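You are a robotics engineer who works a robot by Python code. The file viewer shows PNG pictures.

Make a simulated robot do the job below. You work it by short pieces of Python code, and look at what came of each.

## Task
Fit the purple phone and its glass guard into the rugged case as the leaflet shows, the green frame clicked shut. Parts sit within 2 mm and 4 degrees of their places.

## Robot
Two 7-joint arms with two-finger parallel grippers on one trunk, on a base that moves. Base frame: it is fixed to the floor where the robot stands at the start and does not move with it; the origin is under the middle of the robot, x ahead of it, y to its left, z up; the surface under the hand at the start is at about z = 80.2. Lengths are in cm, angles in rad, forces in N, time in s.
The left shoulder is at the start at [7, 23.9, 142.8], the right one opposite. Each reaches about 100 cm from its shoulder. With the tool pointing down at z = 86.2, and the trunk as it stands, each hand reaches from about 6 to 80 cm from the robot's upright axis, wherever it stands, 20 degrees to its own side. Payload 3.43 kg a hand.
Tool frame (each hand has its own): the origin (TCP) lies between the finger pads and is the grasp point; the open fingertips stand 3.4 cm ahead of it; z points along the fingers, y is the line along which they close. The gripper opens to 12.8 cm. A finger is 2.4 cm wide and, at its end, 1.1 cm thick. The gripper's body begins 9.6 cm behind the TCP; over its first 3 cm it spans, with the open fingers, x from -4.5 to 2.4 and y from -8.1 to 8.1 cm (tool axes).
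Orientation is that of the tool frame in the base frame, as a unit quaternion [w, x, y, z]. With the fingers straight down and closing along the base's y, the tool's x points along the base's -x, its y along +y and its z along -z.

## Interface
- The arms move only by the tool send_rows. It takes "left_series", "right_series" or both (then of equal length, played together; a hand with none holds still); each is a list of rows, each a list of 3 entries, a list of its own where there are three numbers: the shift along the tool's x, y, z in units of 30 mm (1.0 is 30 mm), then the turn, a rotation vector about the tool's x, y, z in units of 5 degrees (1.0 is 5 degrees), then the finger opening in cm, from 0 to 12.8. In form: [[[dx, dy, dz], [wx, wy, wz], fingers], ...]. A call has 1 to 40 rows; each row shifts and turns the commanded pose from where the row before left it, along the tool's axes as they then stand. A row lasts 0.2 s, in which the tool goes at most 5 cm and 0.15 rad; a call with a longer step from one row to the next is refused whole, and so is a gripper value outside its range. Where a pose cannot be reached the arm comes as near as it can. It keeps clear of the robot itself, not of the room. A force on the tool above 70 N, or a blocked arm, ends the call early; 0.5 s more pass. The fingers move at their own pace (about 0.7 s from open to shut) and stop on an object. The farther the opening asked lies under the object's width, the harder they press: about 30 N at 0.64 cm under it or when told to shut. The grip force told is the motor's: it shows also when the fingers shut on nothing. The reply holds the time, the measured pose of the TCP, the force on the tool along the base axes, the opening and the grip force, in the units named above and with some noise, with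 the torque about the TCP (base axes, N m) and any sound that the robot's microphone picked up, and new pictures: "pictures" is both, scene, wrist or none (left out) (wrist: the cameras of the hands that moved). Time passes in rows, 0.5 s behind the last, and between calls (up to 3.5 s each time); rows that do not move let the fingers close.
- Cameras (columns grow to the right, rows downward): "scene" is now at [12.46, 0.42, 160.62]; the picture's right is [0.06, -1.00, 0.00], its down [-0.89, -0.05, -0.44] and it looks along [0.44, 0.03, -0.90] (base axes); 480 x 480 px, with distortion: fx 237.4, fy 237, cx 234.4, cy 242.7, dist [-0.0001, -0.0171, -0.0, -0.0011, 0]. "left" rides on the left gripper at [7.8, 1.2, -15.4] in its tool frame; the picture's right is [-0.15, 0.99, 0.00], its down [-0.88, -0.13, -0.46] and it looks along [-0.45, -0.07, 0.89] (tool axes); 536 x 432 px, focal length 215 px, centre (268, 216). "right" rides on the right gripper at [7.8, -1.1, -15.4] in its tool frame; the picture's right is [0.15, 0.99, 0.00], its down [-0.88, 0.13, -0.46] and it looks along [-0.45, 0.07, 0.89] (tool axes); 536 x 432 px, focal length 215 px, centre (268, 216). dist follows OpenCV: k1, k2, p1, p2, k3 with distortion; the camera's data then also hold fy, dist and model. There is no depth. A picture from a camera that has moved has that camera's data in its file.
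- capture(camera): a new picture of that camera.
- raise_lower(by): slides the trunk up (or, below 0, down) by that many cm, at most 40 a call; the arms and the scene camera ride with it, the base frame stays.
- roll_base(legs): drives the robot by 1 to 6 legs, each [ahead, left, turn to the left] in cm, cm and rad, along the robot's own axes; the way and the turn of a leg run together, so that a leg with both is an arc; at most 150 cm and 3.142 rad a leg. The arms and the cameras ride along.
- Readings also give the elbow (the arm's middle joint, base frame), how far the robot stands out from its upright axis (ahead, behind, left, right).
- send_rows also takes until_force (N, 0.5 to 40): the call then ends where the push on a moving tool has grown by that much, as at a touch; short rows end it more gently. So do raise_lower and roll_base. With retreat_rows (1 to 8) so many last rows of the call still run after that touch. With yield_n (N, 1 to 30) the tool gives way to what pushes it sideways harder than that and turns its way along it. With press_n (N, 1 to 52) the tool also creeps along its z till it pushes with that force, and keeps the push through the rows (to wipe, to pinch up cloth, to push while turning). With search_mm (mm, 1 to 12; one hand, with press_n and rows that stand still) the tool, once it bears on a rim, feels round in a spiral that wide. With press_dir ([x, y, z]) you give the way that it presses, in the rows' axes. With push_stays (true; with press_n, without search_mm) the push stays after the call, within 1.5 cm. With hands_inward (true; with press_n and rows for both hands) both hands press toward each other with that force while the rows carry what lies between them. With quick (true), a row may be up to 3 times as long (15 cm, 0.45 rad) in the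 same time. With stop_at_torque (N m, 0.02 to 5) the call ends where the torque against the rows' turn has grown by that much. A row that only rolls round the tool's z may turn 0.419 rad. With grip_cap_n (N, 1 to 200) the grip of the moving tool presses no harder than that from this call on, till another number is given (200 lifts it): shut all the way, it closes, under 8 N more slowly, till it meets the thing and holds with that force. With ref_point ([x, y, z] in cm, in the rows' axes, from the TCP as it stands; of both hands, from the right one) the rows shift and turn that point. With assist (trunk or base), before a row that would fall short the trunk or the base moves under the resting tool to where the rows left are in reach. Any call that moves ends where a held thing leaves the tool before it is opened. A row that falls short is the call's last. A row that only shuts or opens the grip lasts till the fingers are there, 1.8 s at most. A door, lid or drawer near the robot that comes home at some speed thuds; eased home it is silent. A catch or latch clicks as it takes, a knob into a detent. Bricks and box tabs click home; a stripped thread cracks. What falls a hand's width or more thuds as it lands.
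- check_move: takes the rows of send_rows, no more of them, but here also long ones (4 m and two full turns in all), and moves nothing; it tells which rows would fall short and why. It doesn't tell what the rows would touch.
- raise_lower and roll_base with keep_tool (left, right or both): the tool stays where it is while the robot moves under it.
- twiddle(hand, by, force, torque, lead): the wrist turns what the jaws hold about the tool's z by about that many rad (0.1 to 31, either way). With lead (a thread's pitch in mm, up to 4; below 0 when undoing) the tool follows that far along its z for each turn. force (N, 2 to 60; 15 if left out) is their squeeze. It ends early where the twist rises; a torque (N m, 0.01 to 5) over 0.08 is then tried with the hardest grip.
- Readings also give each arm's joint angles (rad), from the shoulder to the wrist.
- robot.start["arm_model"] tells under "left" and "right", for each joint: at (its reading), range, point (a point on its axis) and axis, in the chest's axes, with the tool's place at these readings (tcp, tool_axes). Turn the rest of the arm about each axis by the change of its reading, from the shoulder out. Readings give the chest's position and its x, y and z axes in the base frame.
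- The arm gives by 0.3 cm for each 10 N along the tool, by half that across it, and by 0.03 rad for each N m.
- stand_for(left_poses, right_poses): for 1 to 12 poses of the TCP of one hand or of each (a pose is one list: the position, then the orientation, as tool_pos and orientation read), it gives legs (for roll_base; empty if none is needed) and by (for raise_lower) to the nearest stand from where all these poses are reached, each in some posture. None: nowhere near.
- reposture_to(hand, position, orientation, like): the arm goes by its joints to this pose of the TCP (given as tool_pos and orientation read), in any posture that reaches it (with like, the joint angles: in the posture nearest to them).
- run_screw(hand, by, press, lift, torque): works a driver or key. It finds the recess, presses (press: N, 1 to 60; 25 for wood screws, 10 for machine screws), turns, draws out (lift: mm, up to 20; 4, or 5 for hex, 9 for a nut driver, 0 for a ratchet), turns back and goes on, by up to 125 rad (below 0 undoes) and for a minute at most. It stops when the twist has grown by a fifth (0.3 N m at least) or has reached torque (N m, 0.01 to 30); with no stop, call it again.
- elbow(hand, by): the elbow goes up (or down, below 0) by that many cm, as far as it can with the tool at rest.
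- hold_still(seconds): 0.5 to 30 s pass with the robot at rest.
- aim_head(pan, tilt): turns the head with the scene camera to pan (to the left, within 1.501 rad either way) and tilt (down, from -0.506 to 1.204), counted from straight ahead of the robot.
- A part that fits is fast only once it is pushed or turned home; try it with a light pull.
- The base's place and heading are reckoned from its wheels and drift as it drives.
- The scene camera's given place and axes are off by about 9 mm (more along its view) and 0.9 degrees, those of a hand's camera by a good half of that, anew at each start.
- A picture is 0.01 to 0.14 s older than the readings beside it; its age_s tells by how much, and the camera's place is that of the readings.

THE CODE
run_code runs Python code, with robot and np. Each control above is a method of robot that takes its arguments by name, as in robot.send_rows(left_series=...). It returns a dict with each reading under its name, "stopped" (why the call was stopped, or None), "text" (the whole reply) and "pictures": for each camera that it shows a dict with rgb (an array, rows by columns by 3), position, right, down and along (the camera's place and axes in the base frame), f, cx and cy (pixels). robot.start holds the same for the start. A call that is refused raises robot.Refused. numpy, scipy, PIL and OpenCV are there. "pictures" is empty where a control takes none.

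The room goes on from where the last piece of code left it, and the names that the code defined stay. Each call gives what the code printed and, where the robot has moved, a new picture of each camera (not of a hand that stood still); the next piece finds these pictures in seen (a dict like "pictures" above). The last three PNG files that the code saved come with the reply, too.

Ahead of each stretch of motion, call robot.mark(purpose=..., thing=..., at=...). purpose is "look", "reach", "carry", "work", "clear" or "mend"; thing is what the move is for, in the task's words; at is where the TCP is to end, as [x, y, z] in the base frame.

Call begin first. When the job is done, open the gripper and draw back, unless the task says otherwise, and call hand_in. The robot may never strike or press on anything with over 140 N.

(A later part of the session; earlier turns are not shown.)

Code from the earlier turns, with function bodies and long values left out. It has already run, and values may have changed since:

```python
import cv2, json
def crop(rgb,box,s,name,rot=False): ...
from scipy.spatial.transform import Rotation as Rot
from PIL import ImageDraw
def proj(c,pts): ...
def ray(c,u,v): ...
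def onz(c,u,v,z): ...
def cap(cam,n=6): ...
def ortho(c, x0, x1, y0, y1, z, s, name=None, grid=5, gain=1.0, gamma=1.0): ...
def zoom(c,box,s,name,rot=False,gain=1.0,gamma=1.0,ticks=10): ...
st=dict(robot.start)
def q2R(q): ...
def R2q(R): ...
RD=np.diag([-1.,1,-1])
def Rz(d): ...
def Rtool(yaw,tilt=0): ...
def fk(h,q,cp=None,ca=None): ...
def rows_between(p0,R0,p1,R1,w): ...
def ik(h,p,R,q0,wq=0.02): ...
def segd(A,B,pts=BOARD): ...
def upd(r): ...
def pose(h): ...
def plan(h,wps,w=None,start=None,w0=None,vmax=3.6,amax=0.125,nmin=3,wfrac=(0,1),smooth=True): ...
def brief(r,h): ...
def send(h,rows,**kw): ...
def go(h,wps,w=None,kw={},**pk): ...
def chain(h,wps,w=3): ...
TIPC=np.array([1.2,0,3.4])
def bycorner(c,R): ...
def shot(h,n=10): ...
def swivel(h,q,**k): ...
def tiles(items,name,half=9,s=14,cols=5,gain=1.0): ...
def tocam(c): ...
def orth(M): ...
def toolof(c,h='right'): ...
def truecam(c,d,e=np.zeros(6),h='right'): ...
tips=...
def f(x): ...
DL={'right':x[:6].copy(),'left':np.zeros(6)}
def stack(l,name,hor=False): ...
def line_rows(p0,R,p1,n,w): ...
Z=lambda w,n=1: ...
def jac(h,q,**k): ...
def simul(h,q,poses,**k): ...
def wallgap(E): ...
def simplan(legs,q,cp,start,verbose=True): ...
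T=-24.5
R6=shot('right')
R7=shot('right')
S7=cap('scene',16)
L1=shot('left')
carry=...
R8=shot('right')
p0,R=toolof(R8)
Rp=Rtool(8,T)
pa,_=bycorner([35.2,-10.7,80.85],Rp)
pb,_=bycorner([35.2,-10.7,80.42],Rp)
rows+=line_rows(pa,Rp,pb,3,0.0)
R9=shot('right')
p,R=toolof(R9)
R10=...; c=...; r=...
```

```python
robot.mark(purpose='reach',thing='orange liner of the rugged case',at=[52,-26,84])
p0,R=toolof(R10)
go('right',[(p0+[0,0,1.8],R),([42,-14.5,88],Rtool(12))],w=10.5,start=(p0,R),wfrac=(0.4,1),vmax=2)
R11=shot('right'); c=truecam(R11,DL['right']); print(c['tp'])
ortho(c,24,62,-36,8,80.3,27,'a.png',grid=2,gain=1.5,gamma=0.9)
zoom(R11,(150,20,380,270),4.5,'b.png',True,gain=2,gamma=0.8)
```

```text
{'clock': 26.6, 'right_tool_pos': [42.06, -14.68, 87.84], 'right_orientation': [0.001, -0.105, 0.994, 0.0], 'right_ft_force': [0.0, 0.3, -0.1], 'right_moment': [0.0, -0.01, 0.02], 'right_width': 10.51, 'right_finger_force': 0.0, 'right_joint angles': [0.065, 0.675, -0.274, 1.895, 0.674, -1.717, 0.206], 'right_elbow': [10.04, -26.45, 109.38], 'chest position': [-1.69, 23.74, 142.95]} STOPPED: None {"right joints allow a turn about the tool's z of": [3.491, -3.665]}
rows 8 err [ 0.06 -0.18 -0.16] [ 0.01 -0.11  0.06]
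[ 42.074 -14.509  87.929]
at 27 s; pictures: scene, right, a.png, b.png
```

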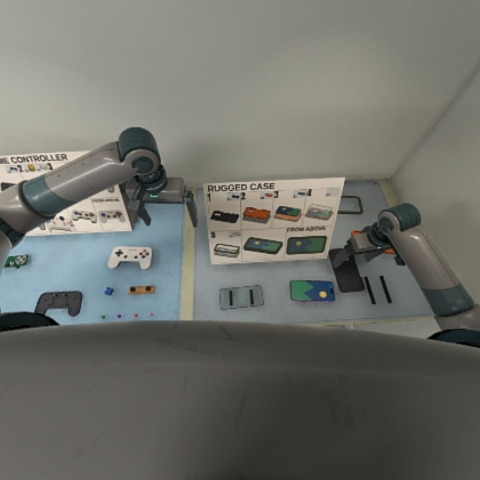

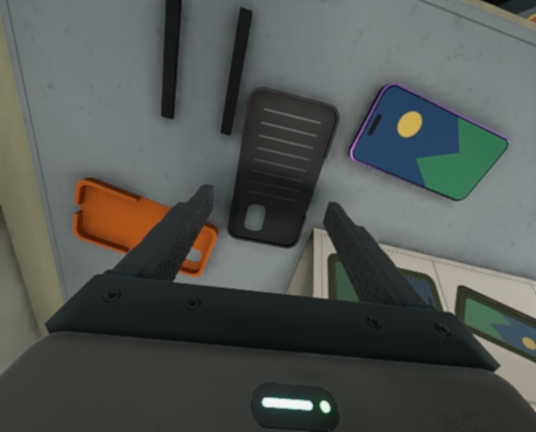

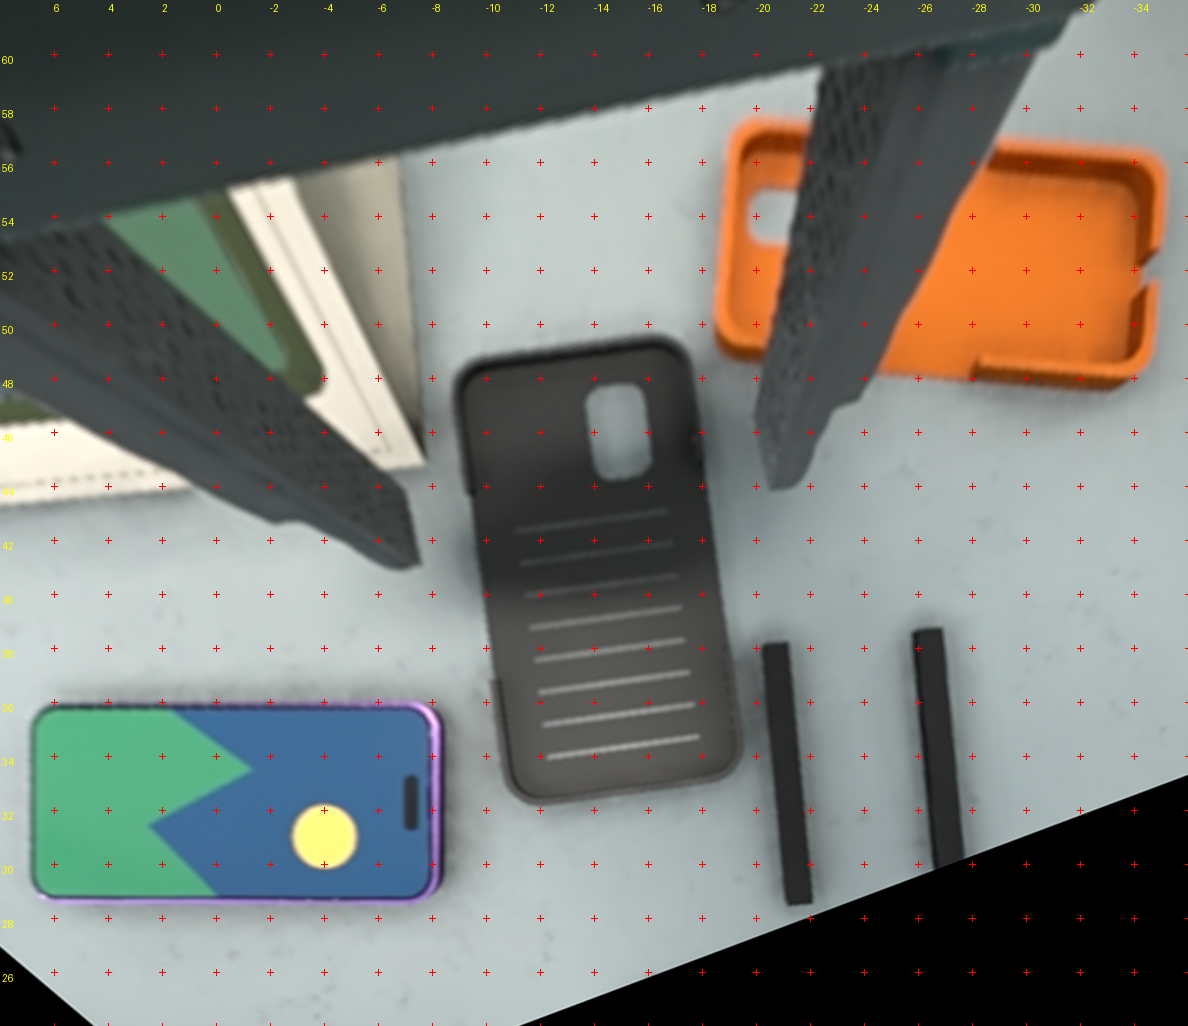

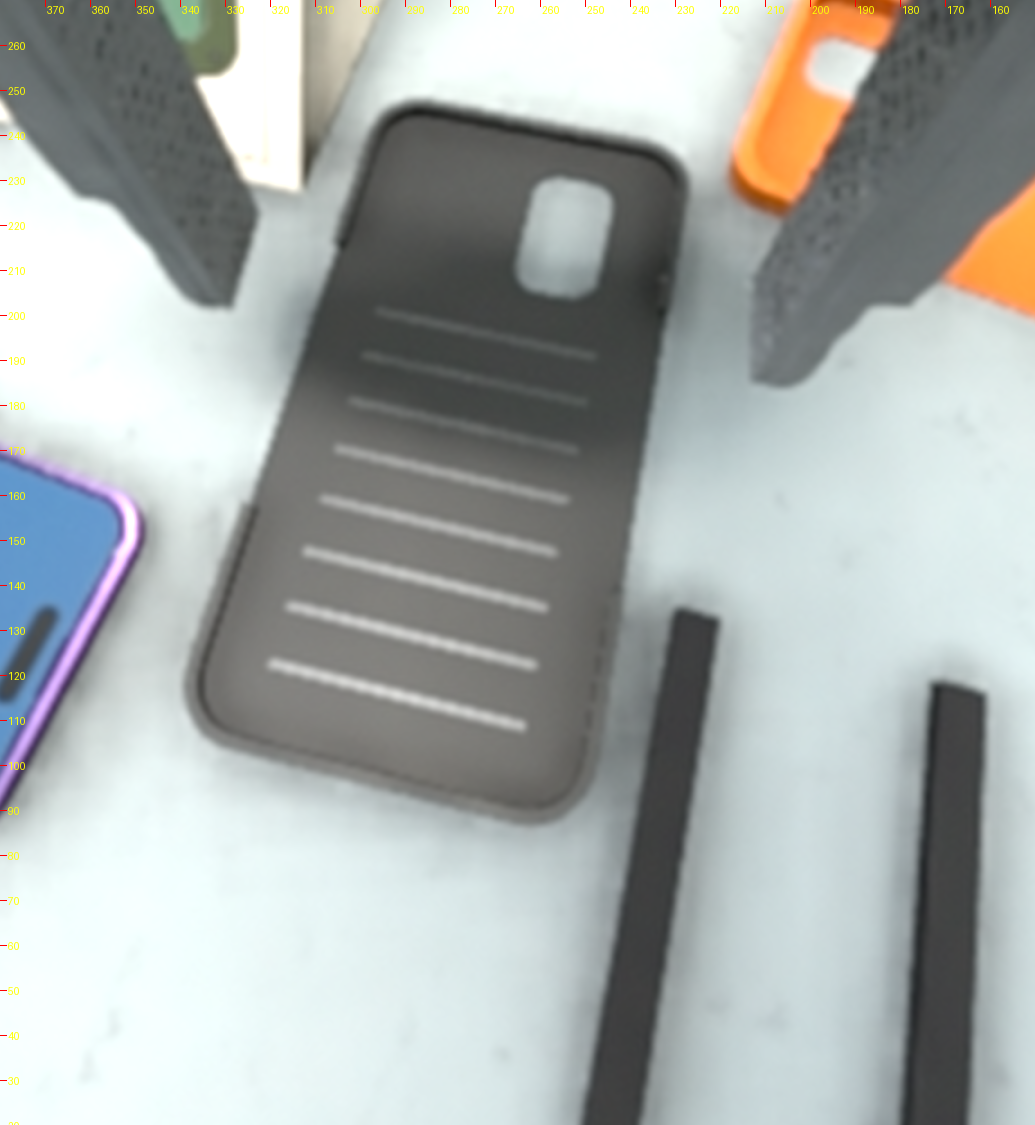

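```python
wp=[([52.25,-24.5,86.6],Rtool(86))]
simplan([('l',wp)],st['right_joint angles'],np.array(st['chest position']),pose('right'))
go('right',wp,w=10.0,start=toolof(R11))
R12=shot('right'); c=truecam(R12,DL['right']); print(c['tp'], st['stands out'])
ortho(c,30,68,-38,6,80.3,27,'a.png',grid=2,gain=1.5,gamma=0.9)
zoom(R12,(190,50,380,270),5,'b.png',True,gain=1.3)
```

```text
l          n=13 wallgap 8.8 elbow z 109 board 18.3 j6 -1.70 [ 0.42  0.82 -0.58  1.42  0.91 -1.45 -1.24] err 0.0
{'clock': 29.6, 'right_tool_pos': [52.29, -24.47, 86.45], 'right_orientation': [-0.001, -0.681, 0.733, 0.002], 'right_ft_force': [-0.3, -0.1, -0.4], 'right_moment': [-0.01, 0.01, 0.02], 'right_width': 9.95, 'right_finger_force': 0.1, 'right_joint angles': [0.414, 0.836, -0.585, 1.435, 0.918, -1.447, -1.229], 'right_elbow': [19.58, -30.72, 116.4], 'chest position': [-1.65, 23.74, 142.94]} STOPPED: None {"right joints allow a turn about the tool's z of": [5.76, -1.92]}
rows 13 err [ 0.04  0.03 -0.15] [ 0.09  0.24 -0.21]
[ 52.278 -24.517  86.377] [61.3, 29.9, 58.5, 63.0]
at 30 s; pictures: scene, right, a.png, b.png
```

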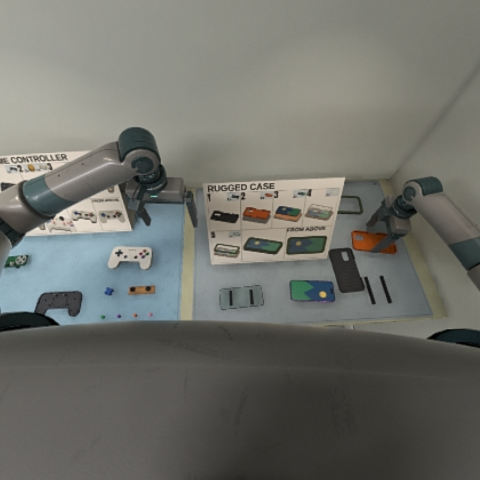

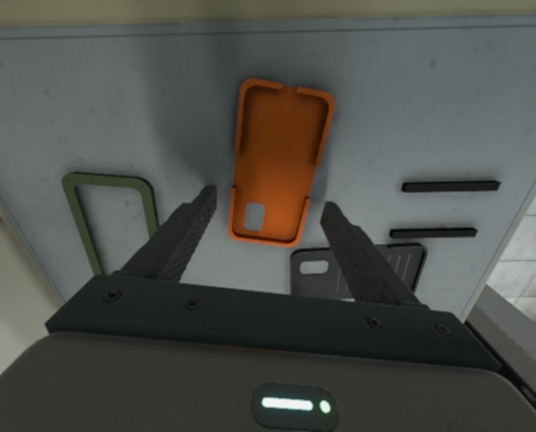

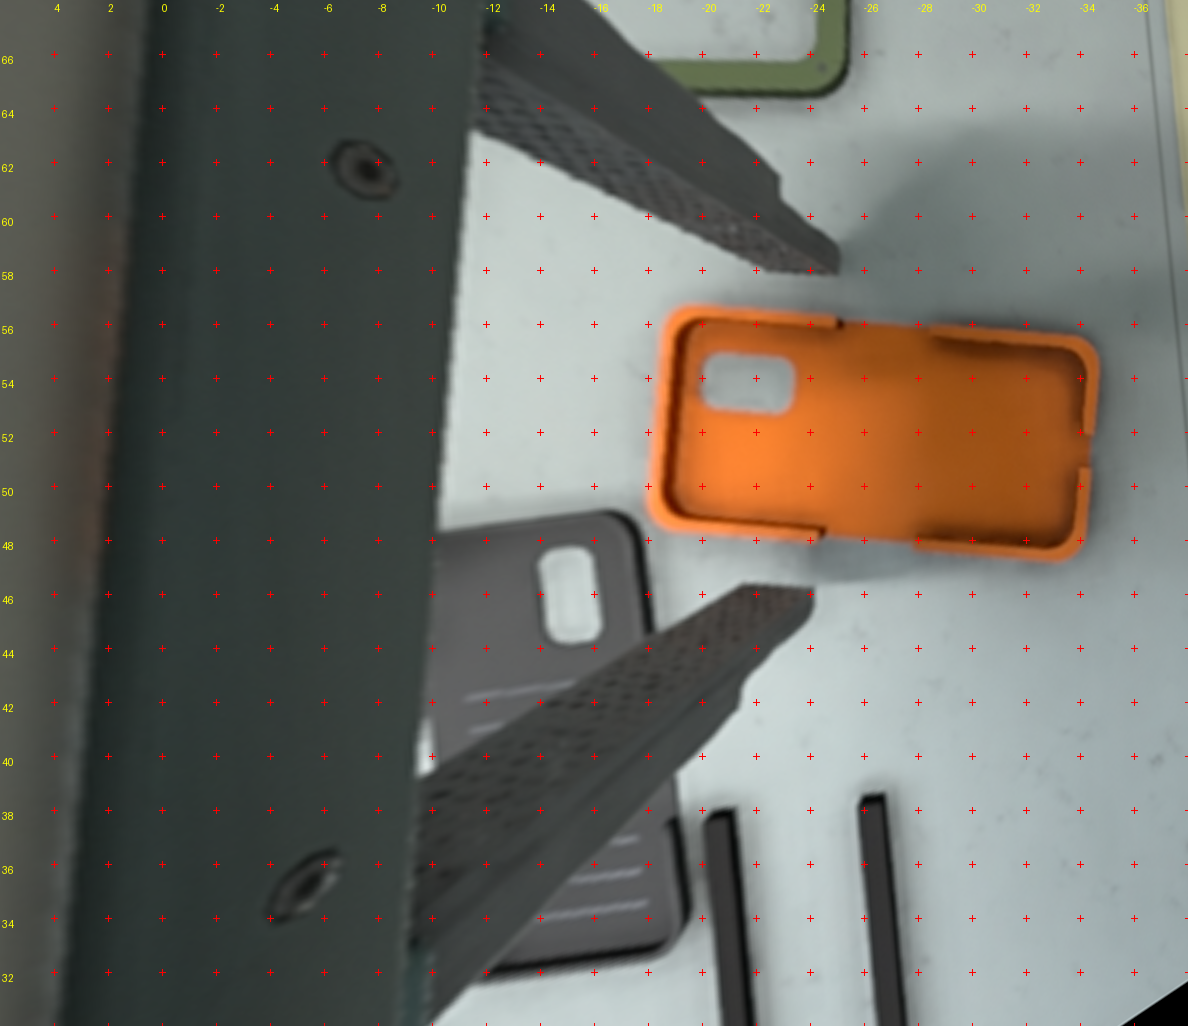

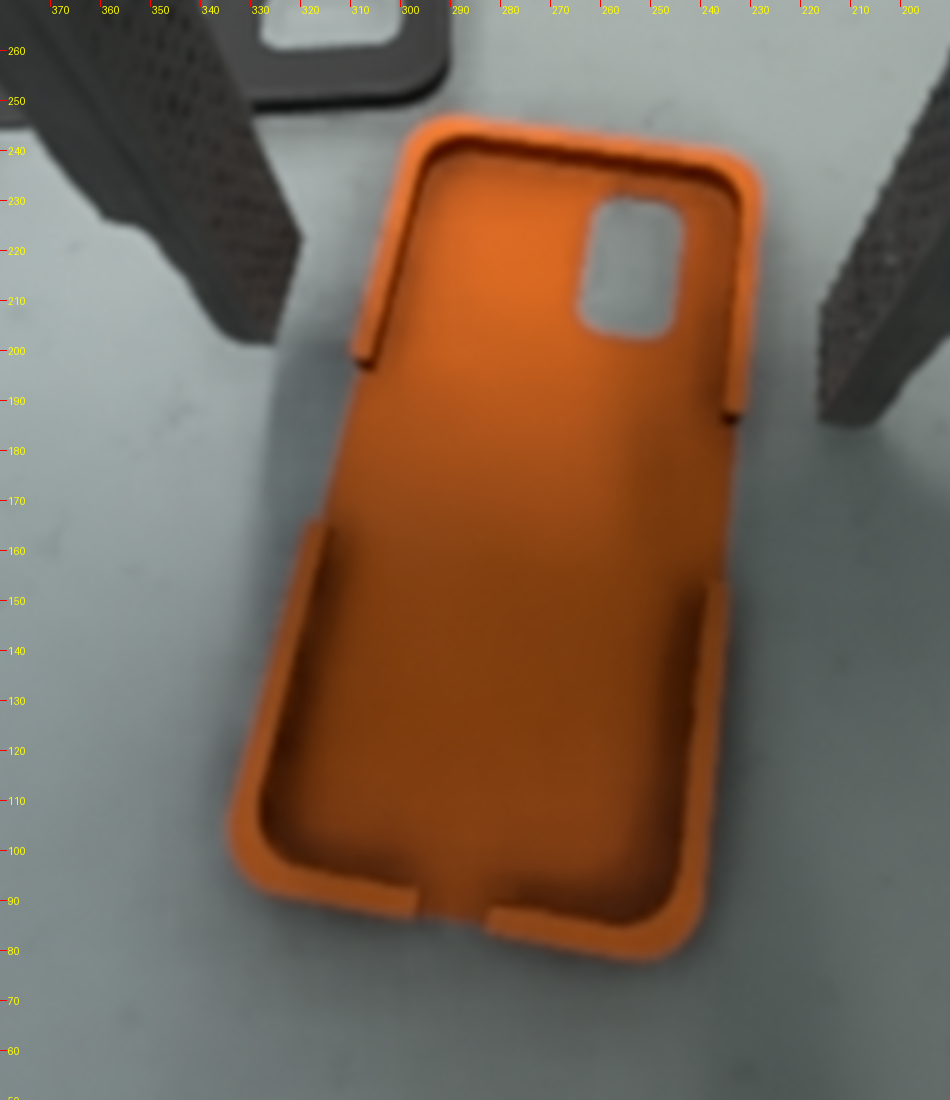

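```python
from scipy.ndimage import map_coordinates, gaussian_filter1d
def quad(L,Wd,r,n0=0,p0=0,su=1,sv=1,ns=(10,6,6)):
    a=np.linspace(0,np.pi/2,ns[1]+1)[1:]
    u=np.r_[np.linspace(n0,L/2-r,ns[0]+1),L/2-r+r*np.sin(a),np.full(ns[2],L/2)]
    v=np.r_[np.full(ns[0]+1,Wd/2),Wd/2-r+r*np.cos(a),np.linspace(Wd/2-r,p0,ns[2]+1)[1:]]
    return np.c_[u*su,v*sv]
def rr(L,Wd,r,ns=(12,6,6)):
    return np.vstack([quad(L,Wd,r,0,0,1,1,ns),quad(L,Wd,r,0,0,1,-1,ns)[::-1][1:],quad(L,Wd,r,0,0,-1,-1,ns)[1:],quad(L,Wd,r,0,0,-1,1,ns)[::-1][1:]])
def atz(c,z): return np.c_[c,np.full(len(c),z)]
def strip(a,b): return [np.array([a[i],a[i+1],b[i+1],b[i]]) for i in range(len(a)-1)]
def geom(kind,V,faces=False):
    g=lambda k:V[kind+'.'+k]
    C={}; F=[]; Hs=[]
    if kind in('shell','liner'):
        L,Wd,r,H,f,t=[g(k) for k in 'LWrHft']
        o=rr(L,Wd,r); C['bot']=atz(o,0); C['flo']=atz(o,f)
        h=rr(g('hl'),g('hw'),g('hr'),(3,3,2))+[g('hu'),g('hv')]; C['h0']=atz(h,0); C['h1']=atz(h,f)
        if faces: Hs=[(C['bot'],C['h0']),(C['flo'],C['h1'])]; F+=strip(C['bot'],C['flo'])
        for su in(1,-1):
            for sv in(1,-1):
                p0=g('port') if (su<0 and kind=='liner') else 0
                a=quad(L,Wd,r,g('n'),p0,su,sv); b=quad(L-2*t,Wd-2*t,r-t,g('n'),p0,su,sv)
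                C['top%d%d'%(su,sv)]=atz(a,H); C['in%d%d'%(su,sv)]=atz(b,H)
                if faces: F+=strip(atz(a,0),atz(a,H))+strip(atz(b,0),atz(b,H))+strip(atz(a,H),atz(b,H))
    elif kind=='frame':
        L,Wd,r,H,b,t=[g(k) for k in 'LWrHbt']
        o=rr(L,Wd,r); i=rr(L-2*b,Wd-2*b,g('ri')); C['bot']=atz(o,0); C['top']=atz(o,H); C['i1']=atz(i,H); C['i0']=atz(i,H-t)
        if faces: F=strip(C['bot'],C['top'])+strip(C['top'],C['i1'])+strip(C['i1'],C['i0'])
    elif kind=='phone':
        L,Wd,r,H=[g(k) for k in 'LWrH']
        o=rr(L,Wd,r); C['bot']=atz(o,g('z0')); C['top']=atz(o,H-g('e'))
        C['scr']=atz(rr(L-2*g('b'),Wd-2*g('b'),r-g('b')),H)
        a=np.linspace(0,2*np.pi,25); C['sun']=atz(np.c_[g('su')+g('sr')*np.cos(a),g('sv')+g('sr')*np.sin(a)],H)
        if faces: F=strip(C['bot'],C['top'])+[C['top'],C['bot']]
    elif kind in('rail','guard'):
        L,Wd,r,H=[g(k) for k in 'LWrH']
        o=rr(L,Wd,r,(10,1,1) if kind=='rail' else (12,6,6)); C['bot']=atz(o,0); C['top']=atz(o,H)
        if faces: F=strip(C['bot'],C['top'])+[C['top'],C['bot']]
    return (C,F,Hs) if faces else C
V={}; PR={}
def par(n,v,s): V[n]=float(v); PR[n]=(float(v),s)
def pars(pre,**k):
    for a,(v,s) in k.items(): par(pre+'.'+a,v,s)
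pars('shell',L=(16.4,.3),W=(8.7,.3),r=(1.5,.2),H=(.7,.2),f=(.17,.03),t=(.22,.05),n=(3.45,.1),hu=(5.05,.3),hv=(-1.45,.3),hl=(3.6,.2),hw=(2.3,.2),hr=(.65,.1),bias=(0,.2))
pars('liner',L=(15.8,.3),W=(8.1,.3),r=(1.3,.2),H=(1.15,.2),f=(.15,.03),t=(.4,.1),n=(1.72,.1),port=(.65,.05),hu=(5.05,.3),hv=(-1.45,.3),hl=(3.6,.2),hw=(2.3,.2),hr=(.65,.1),bias=(0,.2))
pars('frame',L=(16.4,.3),W=(8.7,.3),r=(1.5,.2),H=(.75,.2),b=(1.05,.2),t=(.15,.05),ri=(.7,.2),bias=(0,.2))
pars('phone',L=(14.8,.3),W=(7.15,.3),r=(1.1,.2),H=(.95,.2),z0=(.1,.1),e=(.05,.05),b=(.25,.1),su=(3.2,.3),sv=(-1.2,.3),sr=(1.15,.1),bias=(0,.2))
pars('rail',L=(9.6,.3),W=(1,.2),r=(.05,.001),H=(.6,.2),bias=(0,.2))
pars('guard',L=(14.6,.3),W=(7.0,.3),r=(1.0,.2),H=(.1,.02),bias=(0,.2))
par('tz',80.25,.2); pars('tip',x=(1.2,.06),y=(0,.08),z=(3.4,.03))
pars('drift',x=(0,.5),y=(0,.5),a=(0,.4))
for i in range(6): par('cam.%d'%i,0,.5 if i<3 else .01); V['cam.%d'%i]=DL['right'][i]
par('cam.f',1,.002)
INST={}
def inst(name,kind,x,y,a,z=0,zs=1e-3,ts=1e-3,held=False,s=1.):
    INST[name]=(kind,held); pars(name,x=(x,s),y=(y,s),a=(a,3),z=(z,zs),rx=(0,ts),ry=(0,ts))
SH={}
def addshot(n,insts,old=False,occ=[]):
    SH[n]=dict(insts=insts,old=old,occ=occ)
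    for i in range(6): par('%s.e%d'%(n,i),0,.04 if i<3 else .0008)
def camof(n,V=V):
    c=truecam(globals()[n],np.array([V['cam.%d'%i] for i in range(6)]),np.array([V['%s.e%d'%(n,i)] for i in range(6)]))
    c['f']=c['f']*V['cam.f']
    if SH[n]['old']:
        R=Rz(V['drift.a']); t=np.array([V['drift.x'],V['drift.y'],0]); o=np.array([60,-15,0])
        for k in('position','tp'): c[k]=R@(c[k]-o)+o+t
        for k in('right','down','along','tR'): c[k]=R@c[k]
    return c
def iT(i,c,V=V):
    g=lambda k:V[i+'.'+k]
    R=Rot.from_euler('xyz',[g('rx'),g('ry'),g('a')],degrees=True).as_matrix(); t=np.array([g('x'),g('y'),g('z')])
    if INST[i][1]:
        A=c['tR']@RD; return A@R,c['tp']+A@t
    return R,t+[0,0,V['tz']]
SS=4
def fill(m,uv,val=1): cv2.fillPoly(m,[np.round(np.clip((uv+.5)*SS-.5,-2e4,2e4)*16).astype(np.int32)],val,shift=4)
def mask(i,c):
    R,t=iT(i,c); C,F,Hs=geom(INST[i][0],V,True); m=np.zeros((432*SS,536*SS),np.uint8)
    for a,b in Hs:
        k=np.zeros_like(m); fill(k,proj(c,a@R.T+t)); fill(k,proj(c,b@R.T+t),0); m|=k
    for a in F: fill(m,proj(c,a@R.T+t))
    return m
def gripmask(c):
    m=np.zeros((432*SS,536*SS),np.uint8); w=c['w']/2
    for s in(1,-1):
        for (z0,z1,t0,t1) in[(3.45,0,1.15,1.25),(0.6,-10,1.8,2.0)]:
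            P_=np.array([[x,s*y,z] for x in(-1.25,1.25) for z,t in((z0,t0),(z1,t1)) for y in(w,w+t)])
            uv=proj(c,P_@c['tR'].T+c['tp']); fill(m,cv2.convexHull(uv.astype(np.float32))[:,0])
    fill(m,np.array([[0,370],[28,310],[75,262],[93,272],[464,308],[536,400],[536,432],[0,432.]]))
    return m
def mlook(m,uv):
    k=np.round((uv+.5)*SS-.5).astype(int); return m[np.clip(k[...,1],0,m.shape[0]-1),np.clip(k[...,0],0,m.shape[1]-1)]
def chan(c,kind):
    a=c['rgb']
    if kind=='liner': return a[...,0]-a[...,2]-0.5*a[...,1]
    if kind=='frame': return -a[...,2]
    if kind=='sun': return a[...,0]
    if kind=='scr': return a[...,1]+a[...,2]*.5-a[...,0]*1.3
    return -a.mean(-1)
def search(img,uv,n,rad,ridge=False):
    ts=np.arange(-rad-1.5,rad+1.51,.125); Q=uv[:,None]+ts[None,:,None]*n[:,None]
    pr=map_coordinates(img,[Q[...,1],Q[...,0]],order=3,mode='nearest')
    g=-gaussian_filter1d(pr,5,axis=1,order=2)*64 if ridge else -gaussian_filter1d(pr,3,axis=1,order=1)*8
    ok=np.abs(ts)<=rad; g=np.where(ok,g,-1e9); k=g.argmax(1); I=np.arange(len(k))
    a,b,d=g[I,k-1],g[I,k],g[I,k+1]; good=(a>-1e8)&(d>-1e8)
    off=np.where(good,.5*(a-d)/(a-2*b+d-1e-9),0)
    return ts[k]+off*.125,np.where(good,b,0)
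OBS={}
def measure(n,rad=2.5,thr=5):
    c=camof(n); gm=gripmask(c); ins=SH[n]['insts']; ms={i:mask(i,c) for i in ins+SH[n]['occ']}; out=[]
    for i in ins:
        kind=INST[i][0]; R,t=iT(i,c); oc=gm.copy()
        for j in ms:
            if j!=i and (j in SH[n]['occ'] or ins.index(j)>ins.index(i)): oc|=ms[j]
        for name,cv in geom(kind,V).items():
            u=proj(c,cv@R.T+t); uv=(u[1:]+u[:-1])/2; tg=u[1:]-u[:-1]; ln=np.linalg.norm(tg,axis=1); nr=np.c_[tg[:,1],-tg[:,0]]/(ln[:,None]+1e-9)
            img=chan(c,kind); bias=1; ridge=False; rd=rad
            if name in('sun','scr') or kind=='guard':
                if kind=='guard' and name=='bot': continue
                sg=np.sign(((uv-u.mean(0))*nr).sum(1)); nr=nr*sg[:,None]; ok=np.ones(len(uv),bool); img=chan(c,name); bias=0; ridge=kind=='guard'
            elif name.startswith('in') and SH[n].get('inner',{}).get(i):
                # inner rim edge where the inner wall is seen
                cw=cv@R.T+t; lo=proj(c,cw-R[:,2]*.5); lo=(lo[1:]+lo[:-1])/2
                ctr=proj(c,t+R[:,2]*cv[0,2]); sg=np.sign(((ctr-uv)*nr).sum(1)); nr=nr*sg[:,None]
                ok=((lo-uv)*nr).sum(1)>SH[n]['inner'][i]; img=c['rgb'][...,0]; bias=0; rd=1.5
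            else:
                a=mlook(ms[i],uv+.6*nr); b=mlook(ms[i],uv-.6*nr); ok=a!=b; nr=nr*np.where(a>0,-1,1)[:,None]
                ok&=(mlook(ms[i],uv+2.5*nr)==0)&(mlook(ms[i],uv-2.5*nr)>0)
                T_=np.c_[-nr[:,1],nr[:,0]]
                for s in(-2,2): ok&=(mlook(ms[i],uv+1.*nr+s*T_)==0)&(mlook(ms[i],uv-1.*nr+s*T_)>0)
            for d in[(0,0),(3,0),(-3,0),(0,3),(0,-3),(2,2),(-2,2),(2,-2),(-2,-2)]: ok&=mlook(oc,uv+d)==0
            ok&=(uv[:,0]>5)&(uv[:,0]<530)&(uv[:,1]>5)&(ln>.8)
            k=np.where(ok)[0]
            if len(k)==0: continue
            d,g=search(img,uv[k],nr[k],rd,ridge); s=g>thr; k=k[s]
            if len(k): out.append((i,name,k,uv[k]+d[s,None]*nr[k],nr[k],bias))
    OBS[n]=out
def resid_shot(n,V,G):
    c=camof(n,V); r=[]; Ts={}
    for i,name,k,uv,nr,bias in OBS[n]:
        kind=INST[i][0]
        if kind not in G: G[kind]=geom(kind,V)
        if i not in Ts: Ts[i]=iT(i,c,V)
        R,t=Ts[i]; cv=G[kind][name]; u=proj(c,((cv[k]+cv[k+1])/2)@R.T+t)
        r.append(((u-uv)*nr).sum(1)+bias*V[kind+'.bias'])
    for m,sx,sy,u,v in tips:
        if m==n: r.append((proj(c,c['tp']+c['tR']@np.array([sx*V['tip.x'],sy*(c['w']/2+V['tip.y']),V['tip.z']]))-[u,v])*1.2)
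    return np.concatenate(r) if r else np.zeros(0)
def solve(shots,free,iters=4,sig=.5):
    keys=[k for k in V if PR[k][1]>1.1e-3*(0 if '.e' in k or k.startswith('cam') else 1) and (k in free or k.split('.')[0] in free or k.split('.')[0] in shots)]
    for it in range(iters):
        H=np.diag([1/PR[k][1]**2 for k in keys]); g=np.array([(V[k]-PR[k][0])/PR[k][1]**2 for k in keys]); G0={}; rms={}
        for n in shots:
            r=resid_shot(n,V,G0); J=np.zeros((len(r),len(keys))); rel=set(['cam','tz','tip',n]+SH[n]['insts']+[INST[i][0] for i in SH[n]['insts']]+(['drift'] if SH[n]['old'] else []))
            for j,k in enumerate(keys):
                p=k.split('.')[0]
                if p not in rel: continue
                V2=dict(V); V2[k]+=1e-5; J[:,j]=(resid_shot(n,V2,{a:b for a,b in G0.items() if a!=p})-r)/1e-5
            w=1/(1+(r/.4)**2)/sig**2 if it else 1/(1+(r/1.5)**2)/sig**2
            H+=J.T@(J*w[:,None]); g+=J.T@(w*r); rms[n]=(len(r),round(float(np.median(np.abs(r))*1.48),2))
        dx=-np.linalg.solve(H,g)
        for k,d in zip(keys,dx): V[k]+=d
    global SD; SD=dict(zip(keys,np.sqrt(np.diag(np.linalg.inv(H)))))
    return rms
def show(*pre):
    for p in pre: print(p,' '.join('%s=%.3f'%(k.split('.')[-1],V[k])+('(%.3f)'%SD[k] if k in SD else '') for k in V if k.split('.')[0]==p and (k in SD or V[k]!=0)))
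def overlay(n,box,s,name,gain=1.4,gamma=.9,extra=[]):
    c=camof(n); I,f=zoom(c,box,s,None,True,gain,gamma); D=ImageDraw.Draw(I)
    for i in SH[n]['insts']+extra:
        R,t=iT(i,c)
        for nm,cv in geom(INST[i][0],V).items():
            D.line([f(*p) for p in proj(c,cv@R.T+t)],fill=(0,255,255) if nm[:3] in('top','scr','sun') or nm[0]=='i' else (80,80,255))
    for o in OBS.get(n,[]):
        for p in o[3]: a,b=f(*p); D.ellipse([a-1.5,b-1.5,a+1.5,b+1.5],fill=(255,0,255))
    if name: I.save(name)
    return I
inst('sh0','shell',73.3,6.25,95.3); inst('sh1','shell',40.85,-14.2,7.5); inst('li0','liner',52.1,-26.4,86); inst('fr0','frame',69.1,-17.1,89.3); inst('ph0','phone',32.4,-0.85,-90)
inst('ra1','rail',33.45,-21.05,5.2); inst('ra2','rail',33.95,-26.6,5.2)
addshot('R0',['sh0','li0','fr0'],True); addshot('R1',['sh0','li0','fr0'],True); addshot('R2',['sh0','fr0'],True); addshot('R3',['sh0','fr0'],True); addshot('R6',['fr0'],True)
addshot('R8',['li0','ra2','ph0']); addshot('R10',['li0','ra1','ra2','ph0','sh1']); addshot('R11',['li0','ra1','ra2','ph0','sh1']); addshot('R12',['ra1','ra2','sh1','fr0','li0'])
import time; t0=time.time()
shots=['R0','R1','R2','R3','R8','R10','R11','R12']
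for rad in [4,2.5,1.8]:
    for n in shots: measure(n,rad)
    print(solve(shots,['cam','tz','tip','drift','shell','liner','frame','phone','rail']+list(INST),3),time.time()-t0)
show('cam','tz','tip','drift','shell','liner','frame','phone','rail',*INST,*shots)
overlay('R11',(60,0,520,290),2.8,'a.png'); overlay('R12',(50,60,510,300),2.8,'b.png'); overlay('R10',(5,40,500,290),2.6,'c.png')
```

```text
numpy/_core/fromnumeric.py:3860: RuntimeWarning: Mean of empty slice.
  return _methods._mean(a, axis=axis, dtype=dtype,
numpy/_core/_methods.py:144: RuntimeWarning: invalid value encountered in scalar divide
  ret = ret.dtype.type(ret / rcount)
{'R0': (622, 0.17), 'R1': (417, 0.21), 'R2': (162, 0.19), 'R3': (0, nan), 'R8': (340, 0.23), 'R10': (507, 0.2), 'R11': (597, 0.23), 'R12': (412, 0.19)} 5.073296785354614
{'R0': (666, 0.17), 'R1': (443, 0.21), 'R2': (175, 0.18), 'R3': (0, nan), 'R8': (405, 0.22), 'R10': (560, 0.2), 'R11': (663, 0.27), 'R12': (490, 0.2)} 10.614202737808228
{'R0': (676, 0.17), 'R1': (448, 0.21), 'R2': (182, 0.16), 'R3': (0, nan), 'R8': (429, 0.2), 'R10': (615, 0.2), 'R11': (639, 0.23), 'R12': (501, 0.2)} 16.06667733192444
cam 0=0.278(0.030) 1=-0.307(0.026) 2=0.063(0.054) 3=-0.002(0.001) 4=0.007(0.001) 5=0.000(0.001) f=1.001(0.001)
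tz tz=80.266(0.044)
tip x=1.170(0.017) y=0.088(0.019) z=3.402(0.029)
drift x=-0.024(0.052) y=-0.051(0.048) a=-0.030(0.066)
shell L=16.510(0.032) W=8.855(0.022) r=1.457(0.023) H=0.603(0.013) f=0.043(0.010) t=0.202(0.047) n=3.449(0.100) hu=5.181(0.013) hv=-1.403(0.009) hl=3.426(0.029) hw=2.092(0.023) hr=0.659(0.036) bias=-0.191(0.060)
liner L=15.681(0.026) W=8.086(0.018) r=1.158(0.020) H=0.942(0.012) f=0.020(0.008) t=0.400(0.100) n=1.720(0.100) port=0.650(0.050) hu=5.135(0.011) hv=-1.406(0.008) hl=3.547(0.022) hw=2.127(0.017) hr=0.646(0.028) bias=0.130(0.050)
frame L=16.474(0.035) W=8.824(0.026) r=1.426(0.032) H=0.538(0.027) b=1.084(0.018) t=0.204(0.020) ri=0.885(0.044) bias=0.055(0.070)
phone L=14.107(0.049) W=7.057(0.034) r=0.827(0.034) H=0.845(0.020) z0=-0.037(0.029) e=-0.009(0.015) b=0.198(0.016) su=3.433(0.016) sv=-1.165(0.012) sr=1.146(0.007) bias=-0.010(0.168)
rail L=9.609(0.033) W=0.999(0.024) r=0.050 H=0.636(0.015) bias=-0.356(0.126)
sh0 x=73.233(0.066) y=5.985(0.060) a=95.559(0.115)
sh1 x=40.650(0.028) y=-14.283(0.026) a=7.579(0.091)
li0 x=52.041(0.036) y=-26.618(0.036) a=85.225(0.092)
fr0 x=69.030(0.048) y=-17.287(0.050) a=89.129(0.104)
ph0 x=32.275(0.034) y=-1.077(0.039) a=-89.565(0.090)
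ra1 x=33.259(0.035) y=-21.159(0.030) a=5.244(0.118)
ra2 x=33.770(0.037) y=-26.742(0.034) a=5.182(0.115)
R0 e0=-0.008(0.034) e1=0.010(0.036) e2=0.030(0.028) e3=-0.000(0.001) e4=0.000(0.001) e5=-0.000(0.001)
R1 e0=-0.032(0.026) e1=-0.047(0.027) e2=-0.043(0.022) e3=0.001(0.001) e4=-0.001(0.001) e5=-0.000(0.001)
R2 e0=0.040(0.031) e1=0.037(0.033) e2=-0.012(0.023) e3=0.000(0.001) e4=-0.000(0.001) e5=0.001(0.001)
R3 e0=0.000(0.040) e1=0.000(0.040) e2=0.000(0.040) e3=0.000(0.001) e4=0.000(0.001) e5=0.000(0.001)
R8 e0=0.009(0.026) e1=-0.022(0.024) e2=0.057(0.019) e3=-0.000(0.001) e4=0.000(0.001) e5=-0.000(0.001)
R10 e0=0.025(0.026) e1=0.005(0.023) e2=-0.038(0.019) e3=0.001(0.001) e4=0.001(0.001) e5=0.001(0.001)
R11 e0=-0.041(0.024) e1=-0.018(0.021) e2=-0.057(0.019) e3=0.000(0.001) e4=-0.000(0.001) e5=0.000(0.001)
R12 e0=0.009(0.034) e1=0.037(0.031) e2=0.062(0.020) e3=-0.000(0.001) e4=-0.001(0.001) e5=-0.000(0.001)
at 30 s; pictures: a.png, b.png, c.png
```

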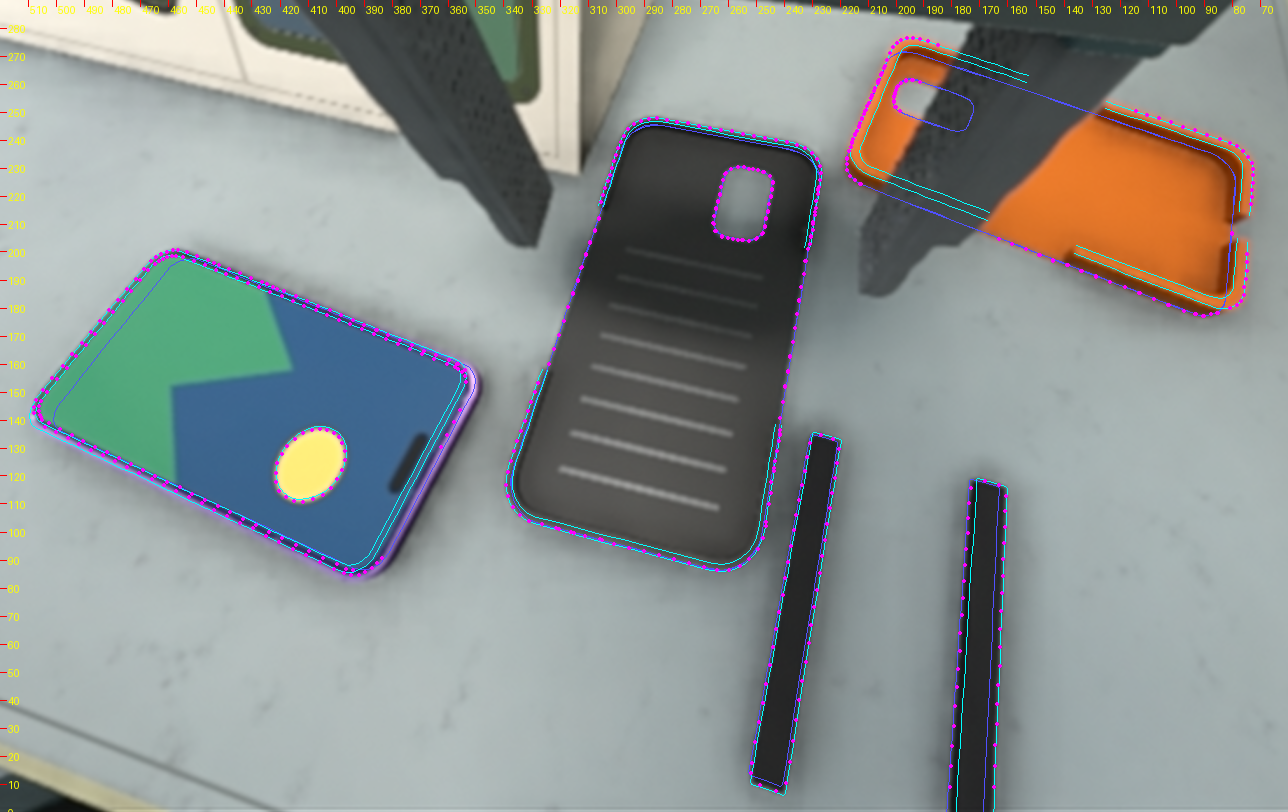

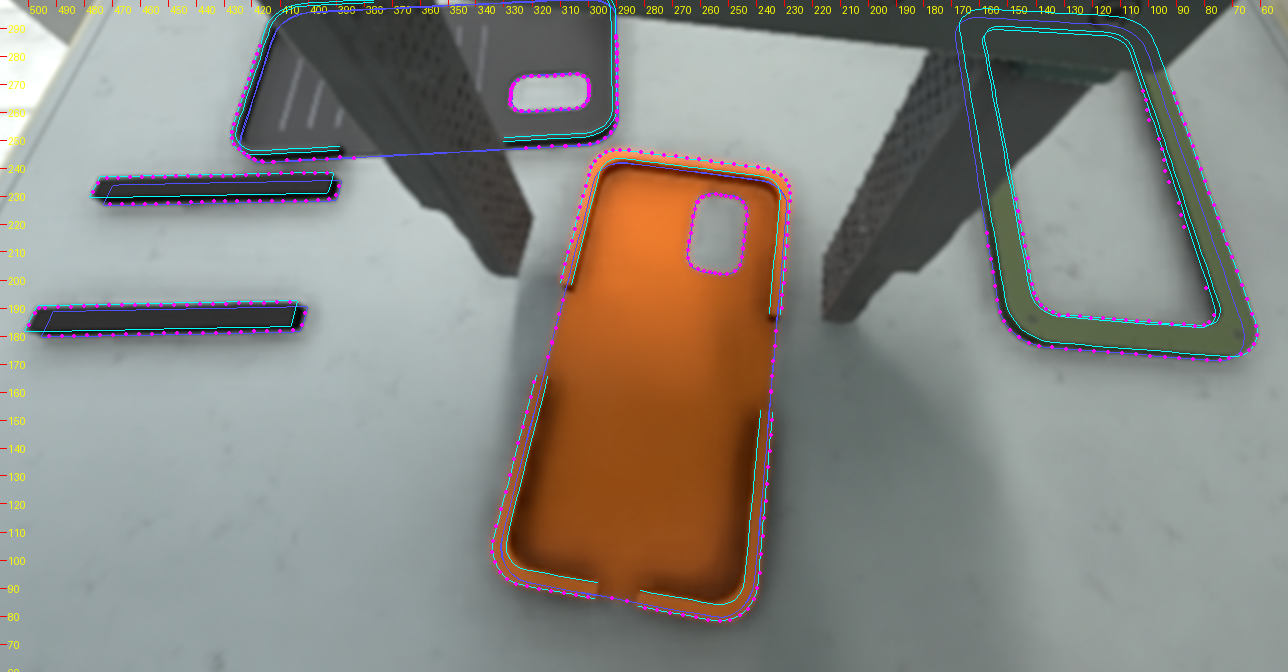

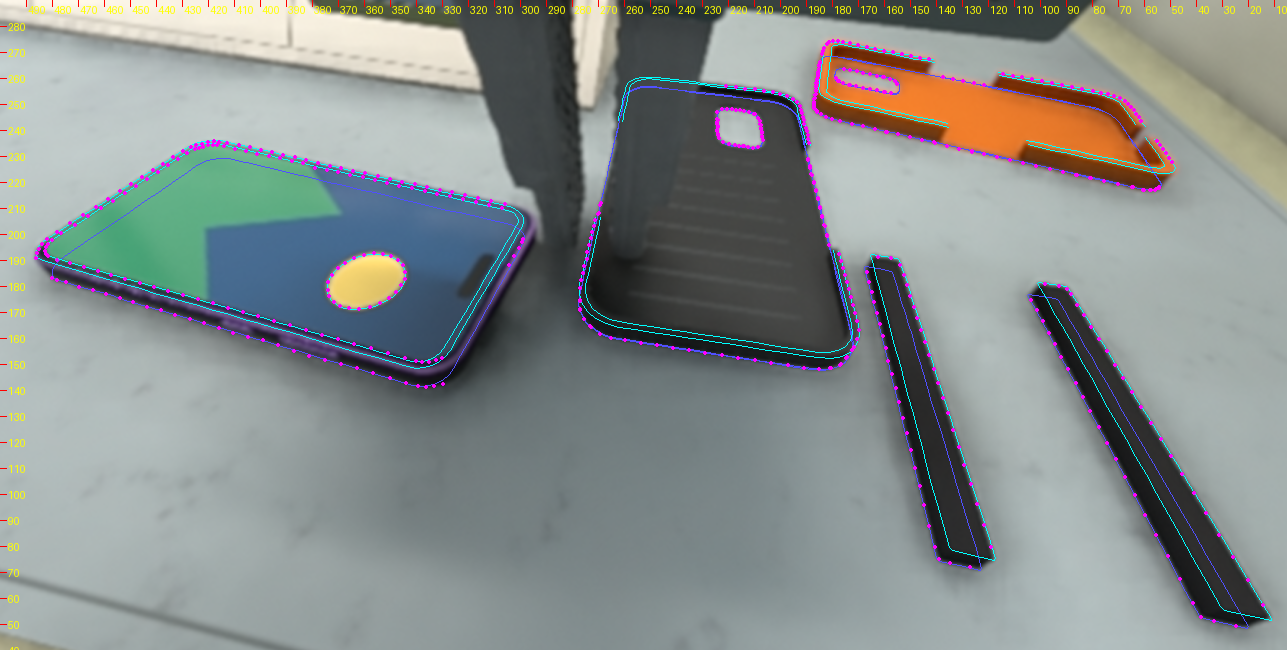

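```python
for n in ['R8','R10','R11']: SH[n]['insts'].remove('ph0')
shots=['R0','R1','R2','R8','R10','R11','R12']
for n in shots: measure(n,1.8)
print(solve(shots,['cam','tz','tip','drift','shell','liner','frame','rail']+[i for i in INST if i!='ph0'],3))
show('cam','tz','tip','shell','liner','frame','sh1','li0')
def grip_pose(i,u,ztip,flip=0):
    a=V[i+'.a']; return np.array([V[i+'.x'],V[i+'.y'],V['tz']+ztip+3.4])+Rz(a)@[u,0,0],Rtool(a+flip)
tg=grip_pose('li0',1.95,0.28); print(tg[0])
go('right',[tg],w=9.2,start=toolof(R12),vmax=1.0,kw=dict(until_force=4))
R13=shot('right'); print(toolof(R13)[0]-tg[0],np.degrees(Rot.from_matrix(toolof(R13)[1]@tg[1].T).as_rotvec()))
addshot('R13',['ra1','ra2','sh1','fr0','li0']); measure('R13'); print(solve(['R13'],[])); show('R13')
overlay('R13',(190,50,380,280),5,'a.png')
```

```text
{'R0': (673, 0.17), 'R1': (449, 0.2), 'R2': (195, 0.18), 'R8': (236, 0.12), 'R10': (446, 0.16), 'R11': (449, 0.17), 'R12': (505, 0.19)}
cam 0=0.261(0.030) 1=-0.298(0.027) 2=0.064(0.054) 3=-0.001(0.001) 4=0.007(0.001) 5=-0.000(0.001) f=1.001(0.001)
tz tz=80.281(0.044)
tip x=1.166(0.017) y=0.089(0.019) z=3.399(0.029)
shell L=16.499(0.032) W=8.849(0.022) r=1.463(0.022) H=0.596(0.013) f=0.028(0.009) t=0.197(0.047) n=3.450(0.100) hu=5.179(0.013) hv=-1.400(0.009) hl=3.419(0.029) hw=2.089(0.023) hr=0.659(0.036) bias=-0.191(0.060)
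liner L=15.672(0.026) W=8.080(0.018) r=1.158(0.020) H=0.944(0.012) f=0.018(0.008) t=0.400(0.100) n=1.720(0.100) port=0.650(0.050) hu=5.133(0.011) hv=-1.404(0.008) hl=3.543(0.022) hw=2.125(0.017) hr=0.647(0.028) bias=0.129(0.049)
frame L=16.471(0.035) W=8.825(0.026) r=1.428(0.032) H=0.536(0.027) b=1.085(0.018) t=0.206(0.021) ri=0.889(0.045) bias=0.047(0.070)
sh1 x=40.648(0.029) y=-14.283(0.026) a=7.606(0.095)
li0 x=52.039(0.036) y=-26.605(0.036) a=85.270(0.095)
[ 52.2   -24.661  83.961]
{'clock': 31.3, 'right_tool_pos': [52.3, -24.59, 84.11], 'right_orientation': [0.003, -0.681, 0.732, -0.002], 'right_ft_force': [-0.1, 0.2, -0.2], 'right_moment': [0.03, -0.02, 0.0], 'right_width': 9.31, 'right_finger_force': 0.1, 'right_joint angles': [0.4, 0.815, -0.593, 1.382, 0.899, -1.391, -1.251], 'right_elbow': [19.35, -30.07, 115.56], 'chest position': [-1.66, 23.74, 142.94]} STOPPED: None {"right joints allow a turn about the tool's z of": [5.76, -1.92]}
rows 5 err [0.1  0.07 0.15] [ 0.06 -0.41  0.6 ]
[-0.17   0.056  0.017] [ 0.077 -0.338  0.493]
{'R13': (471, 0.22)}
R13 e0=0.155(0.005) e1=0.001(0.005) e2=0.073(0.007) e3=-0.000(0.001) e4=0.001(0.000) e5=-0.001(0.000)
at 31 s; pictures: scene, right, a.png
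```

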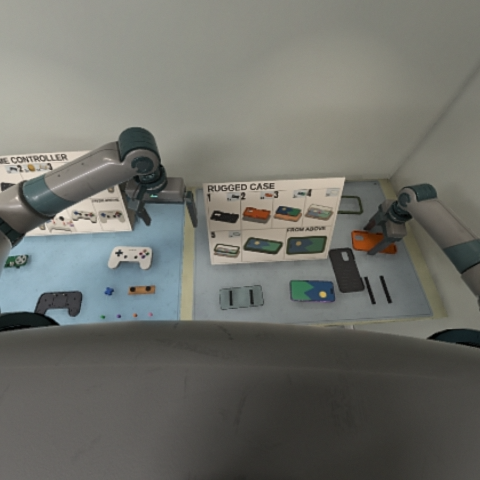

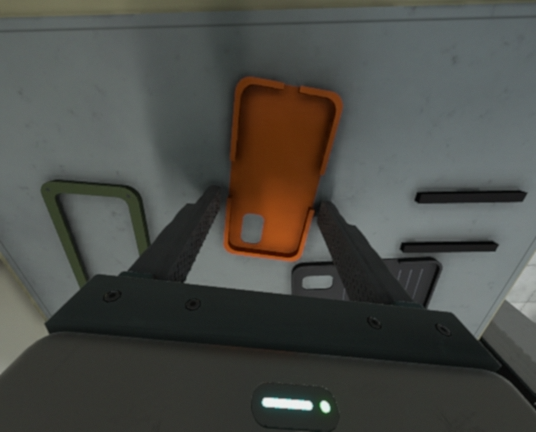

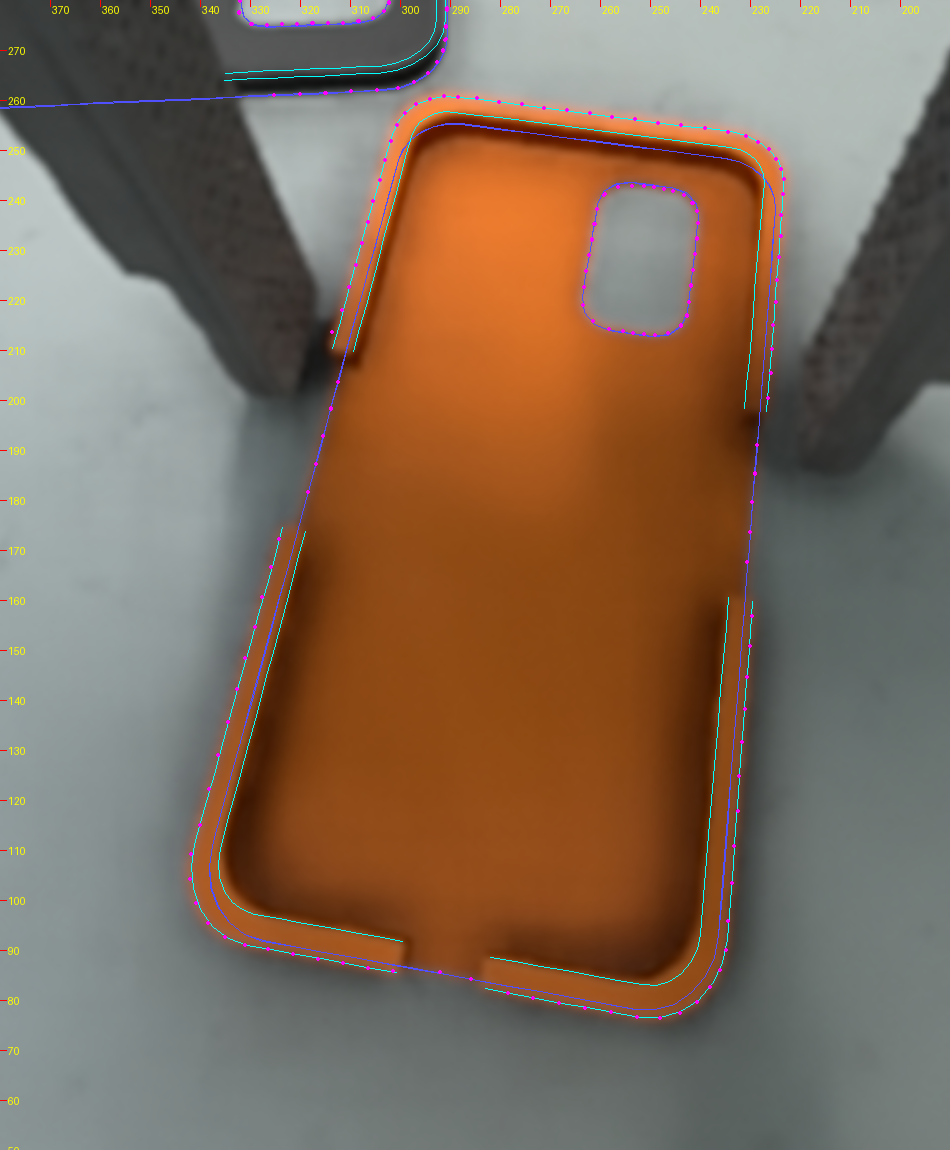

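```python
def addshot(n,insts,old=False,occ=[]):
    SH[n]=dict(insts=insts,old=old,occ=occ)
    for i in range(6): par('%s.e%d'%(n,i),0,.09 if i<3 else .0015)
for k in PR:
    if k.split('.')[0] in SH: PR[k]=(0,.09 if int(k[-1])<3 else .0015)
r=send('right',Z(0.0),grip_cap_n=15)
R14=shot('right')
if 7.6<st['right_width']<8.3:
    robot.mark(purpose='carry',thing='orange liner of the rugged case',at=[42.6,-14,84.2])
    p0,R=toolof(R14); tg=grip_pose('sh1',2.0,0.37+1.15)
    wp=[(p0+[0,0,2.2],Rz(-2)@R),(tg[0]+[0.5,-0.5,1.2],Rz(4)@tg[1]),tg]
    simplan([('l',wp)],st['right_joint angles'],np.array(st['chest position']),pose('right'))
    go('right',wp,start=(p0,R),vmax=1.6)
    R15=shot('right')
    zoom(R15,(150,20,400,280),4.5,'a.png',True,gain=1.5)
```

```text
{'clock': 32.2, 'right_tool_pos': [52.28, -24.59, 84.16], 'right_orientation': [0.0, -0.681, 0.733, -0.001], 'right_ft_force': [-0.8, 0.3, 0.5], 'right_moment': [0.05, 0.0, 0.0], 'right_width': 8.05, 'right_finger_force': 13.5, 'right_joint angles': [0.4, 0.815, -0.595, 1.386, 0.897, -1.395, -1.248], 'right_elbow': [19.35, -30.07, 115.56], 'chest position': [-1.67, 23.73, 142.94]} STOPPED: None {'left_mean force': [-0.2, 0.15, 0.06], 'right_mean force': [0.14, 0.03, 0.04], "right joints allow a turn about the tool's z of": [5.76, -1.92]}
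  l          n=14 wallgap 8.8 elbow z 108 board 17.3 j6 -1.67 [ 0.08  0.64 -0.31  1.81  0.64 -1.66  0.26] err 0.0
{'clock': 35.8, 'right_tool_pos': [42.78, -14.05, 85.32], 'right_orientation': [-0.001, -0.065, 0.998, 0.002], 'right_ft_force': [0.0, 0.0, -1.0], 'right_moment': [-0.02, 0.0, 0.06], 'right_width': 8.05, 'right_finger_force': 13.8, 'right_joint angles': [0.073, 0.639, -0.295, 1.826, 0.634, -1.67, 0.257], 'right_elbow': [10.46, -24.92, 108.47], 'chest position': [-1.68, 23.77, 143.01]} STOPPED: None {"right joints allow a turn about the tool's z of": [3.316, -3.665]}
rows 15 err [ 0.15 -0.03  0.12] [ 0.22  0.13 -0.15]
at 36 s; pictures: scene, right, a.png
```

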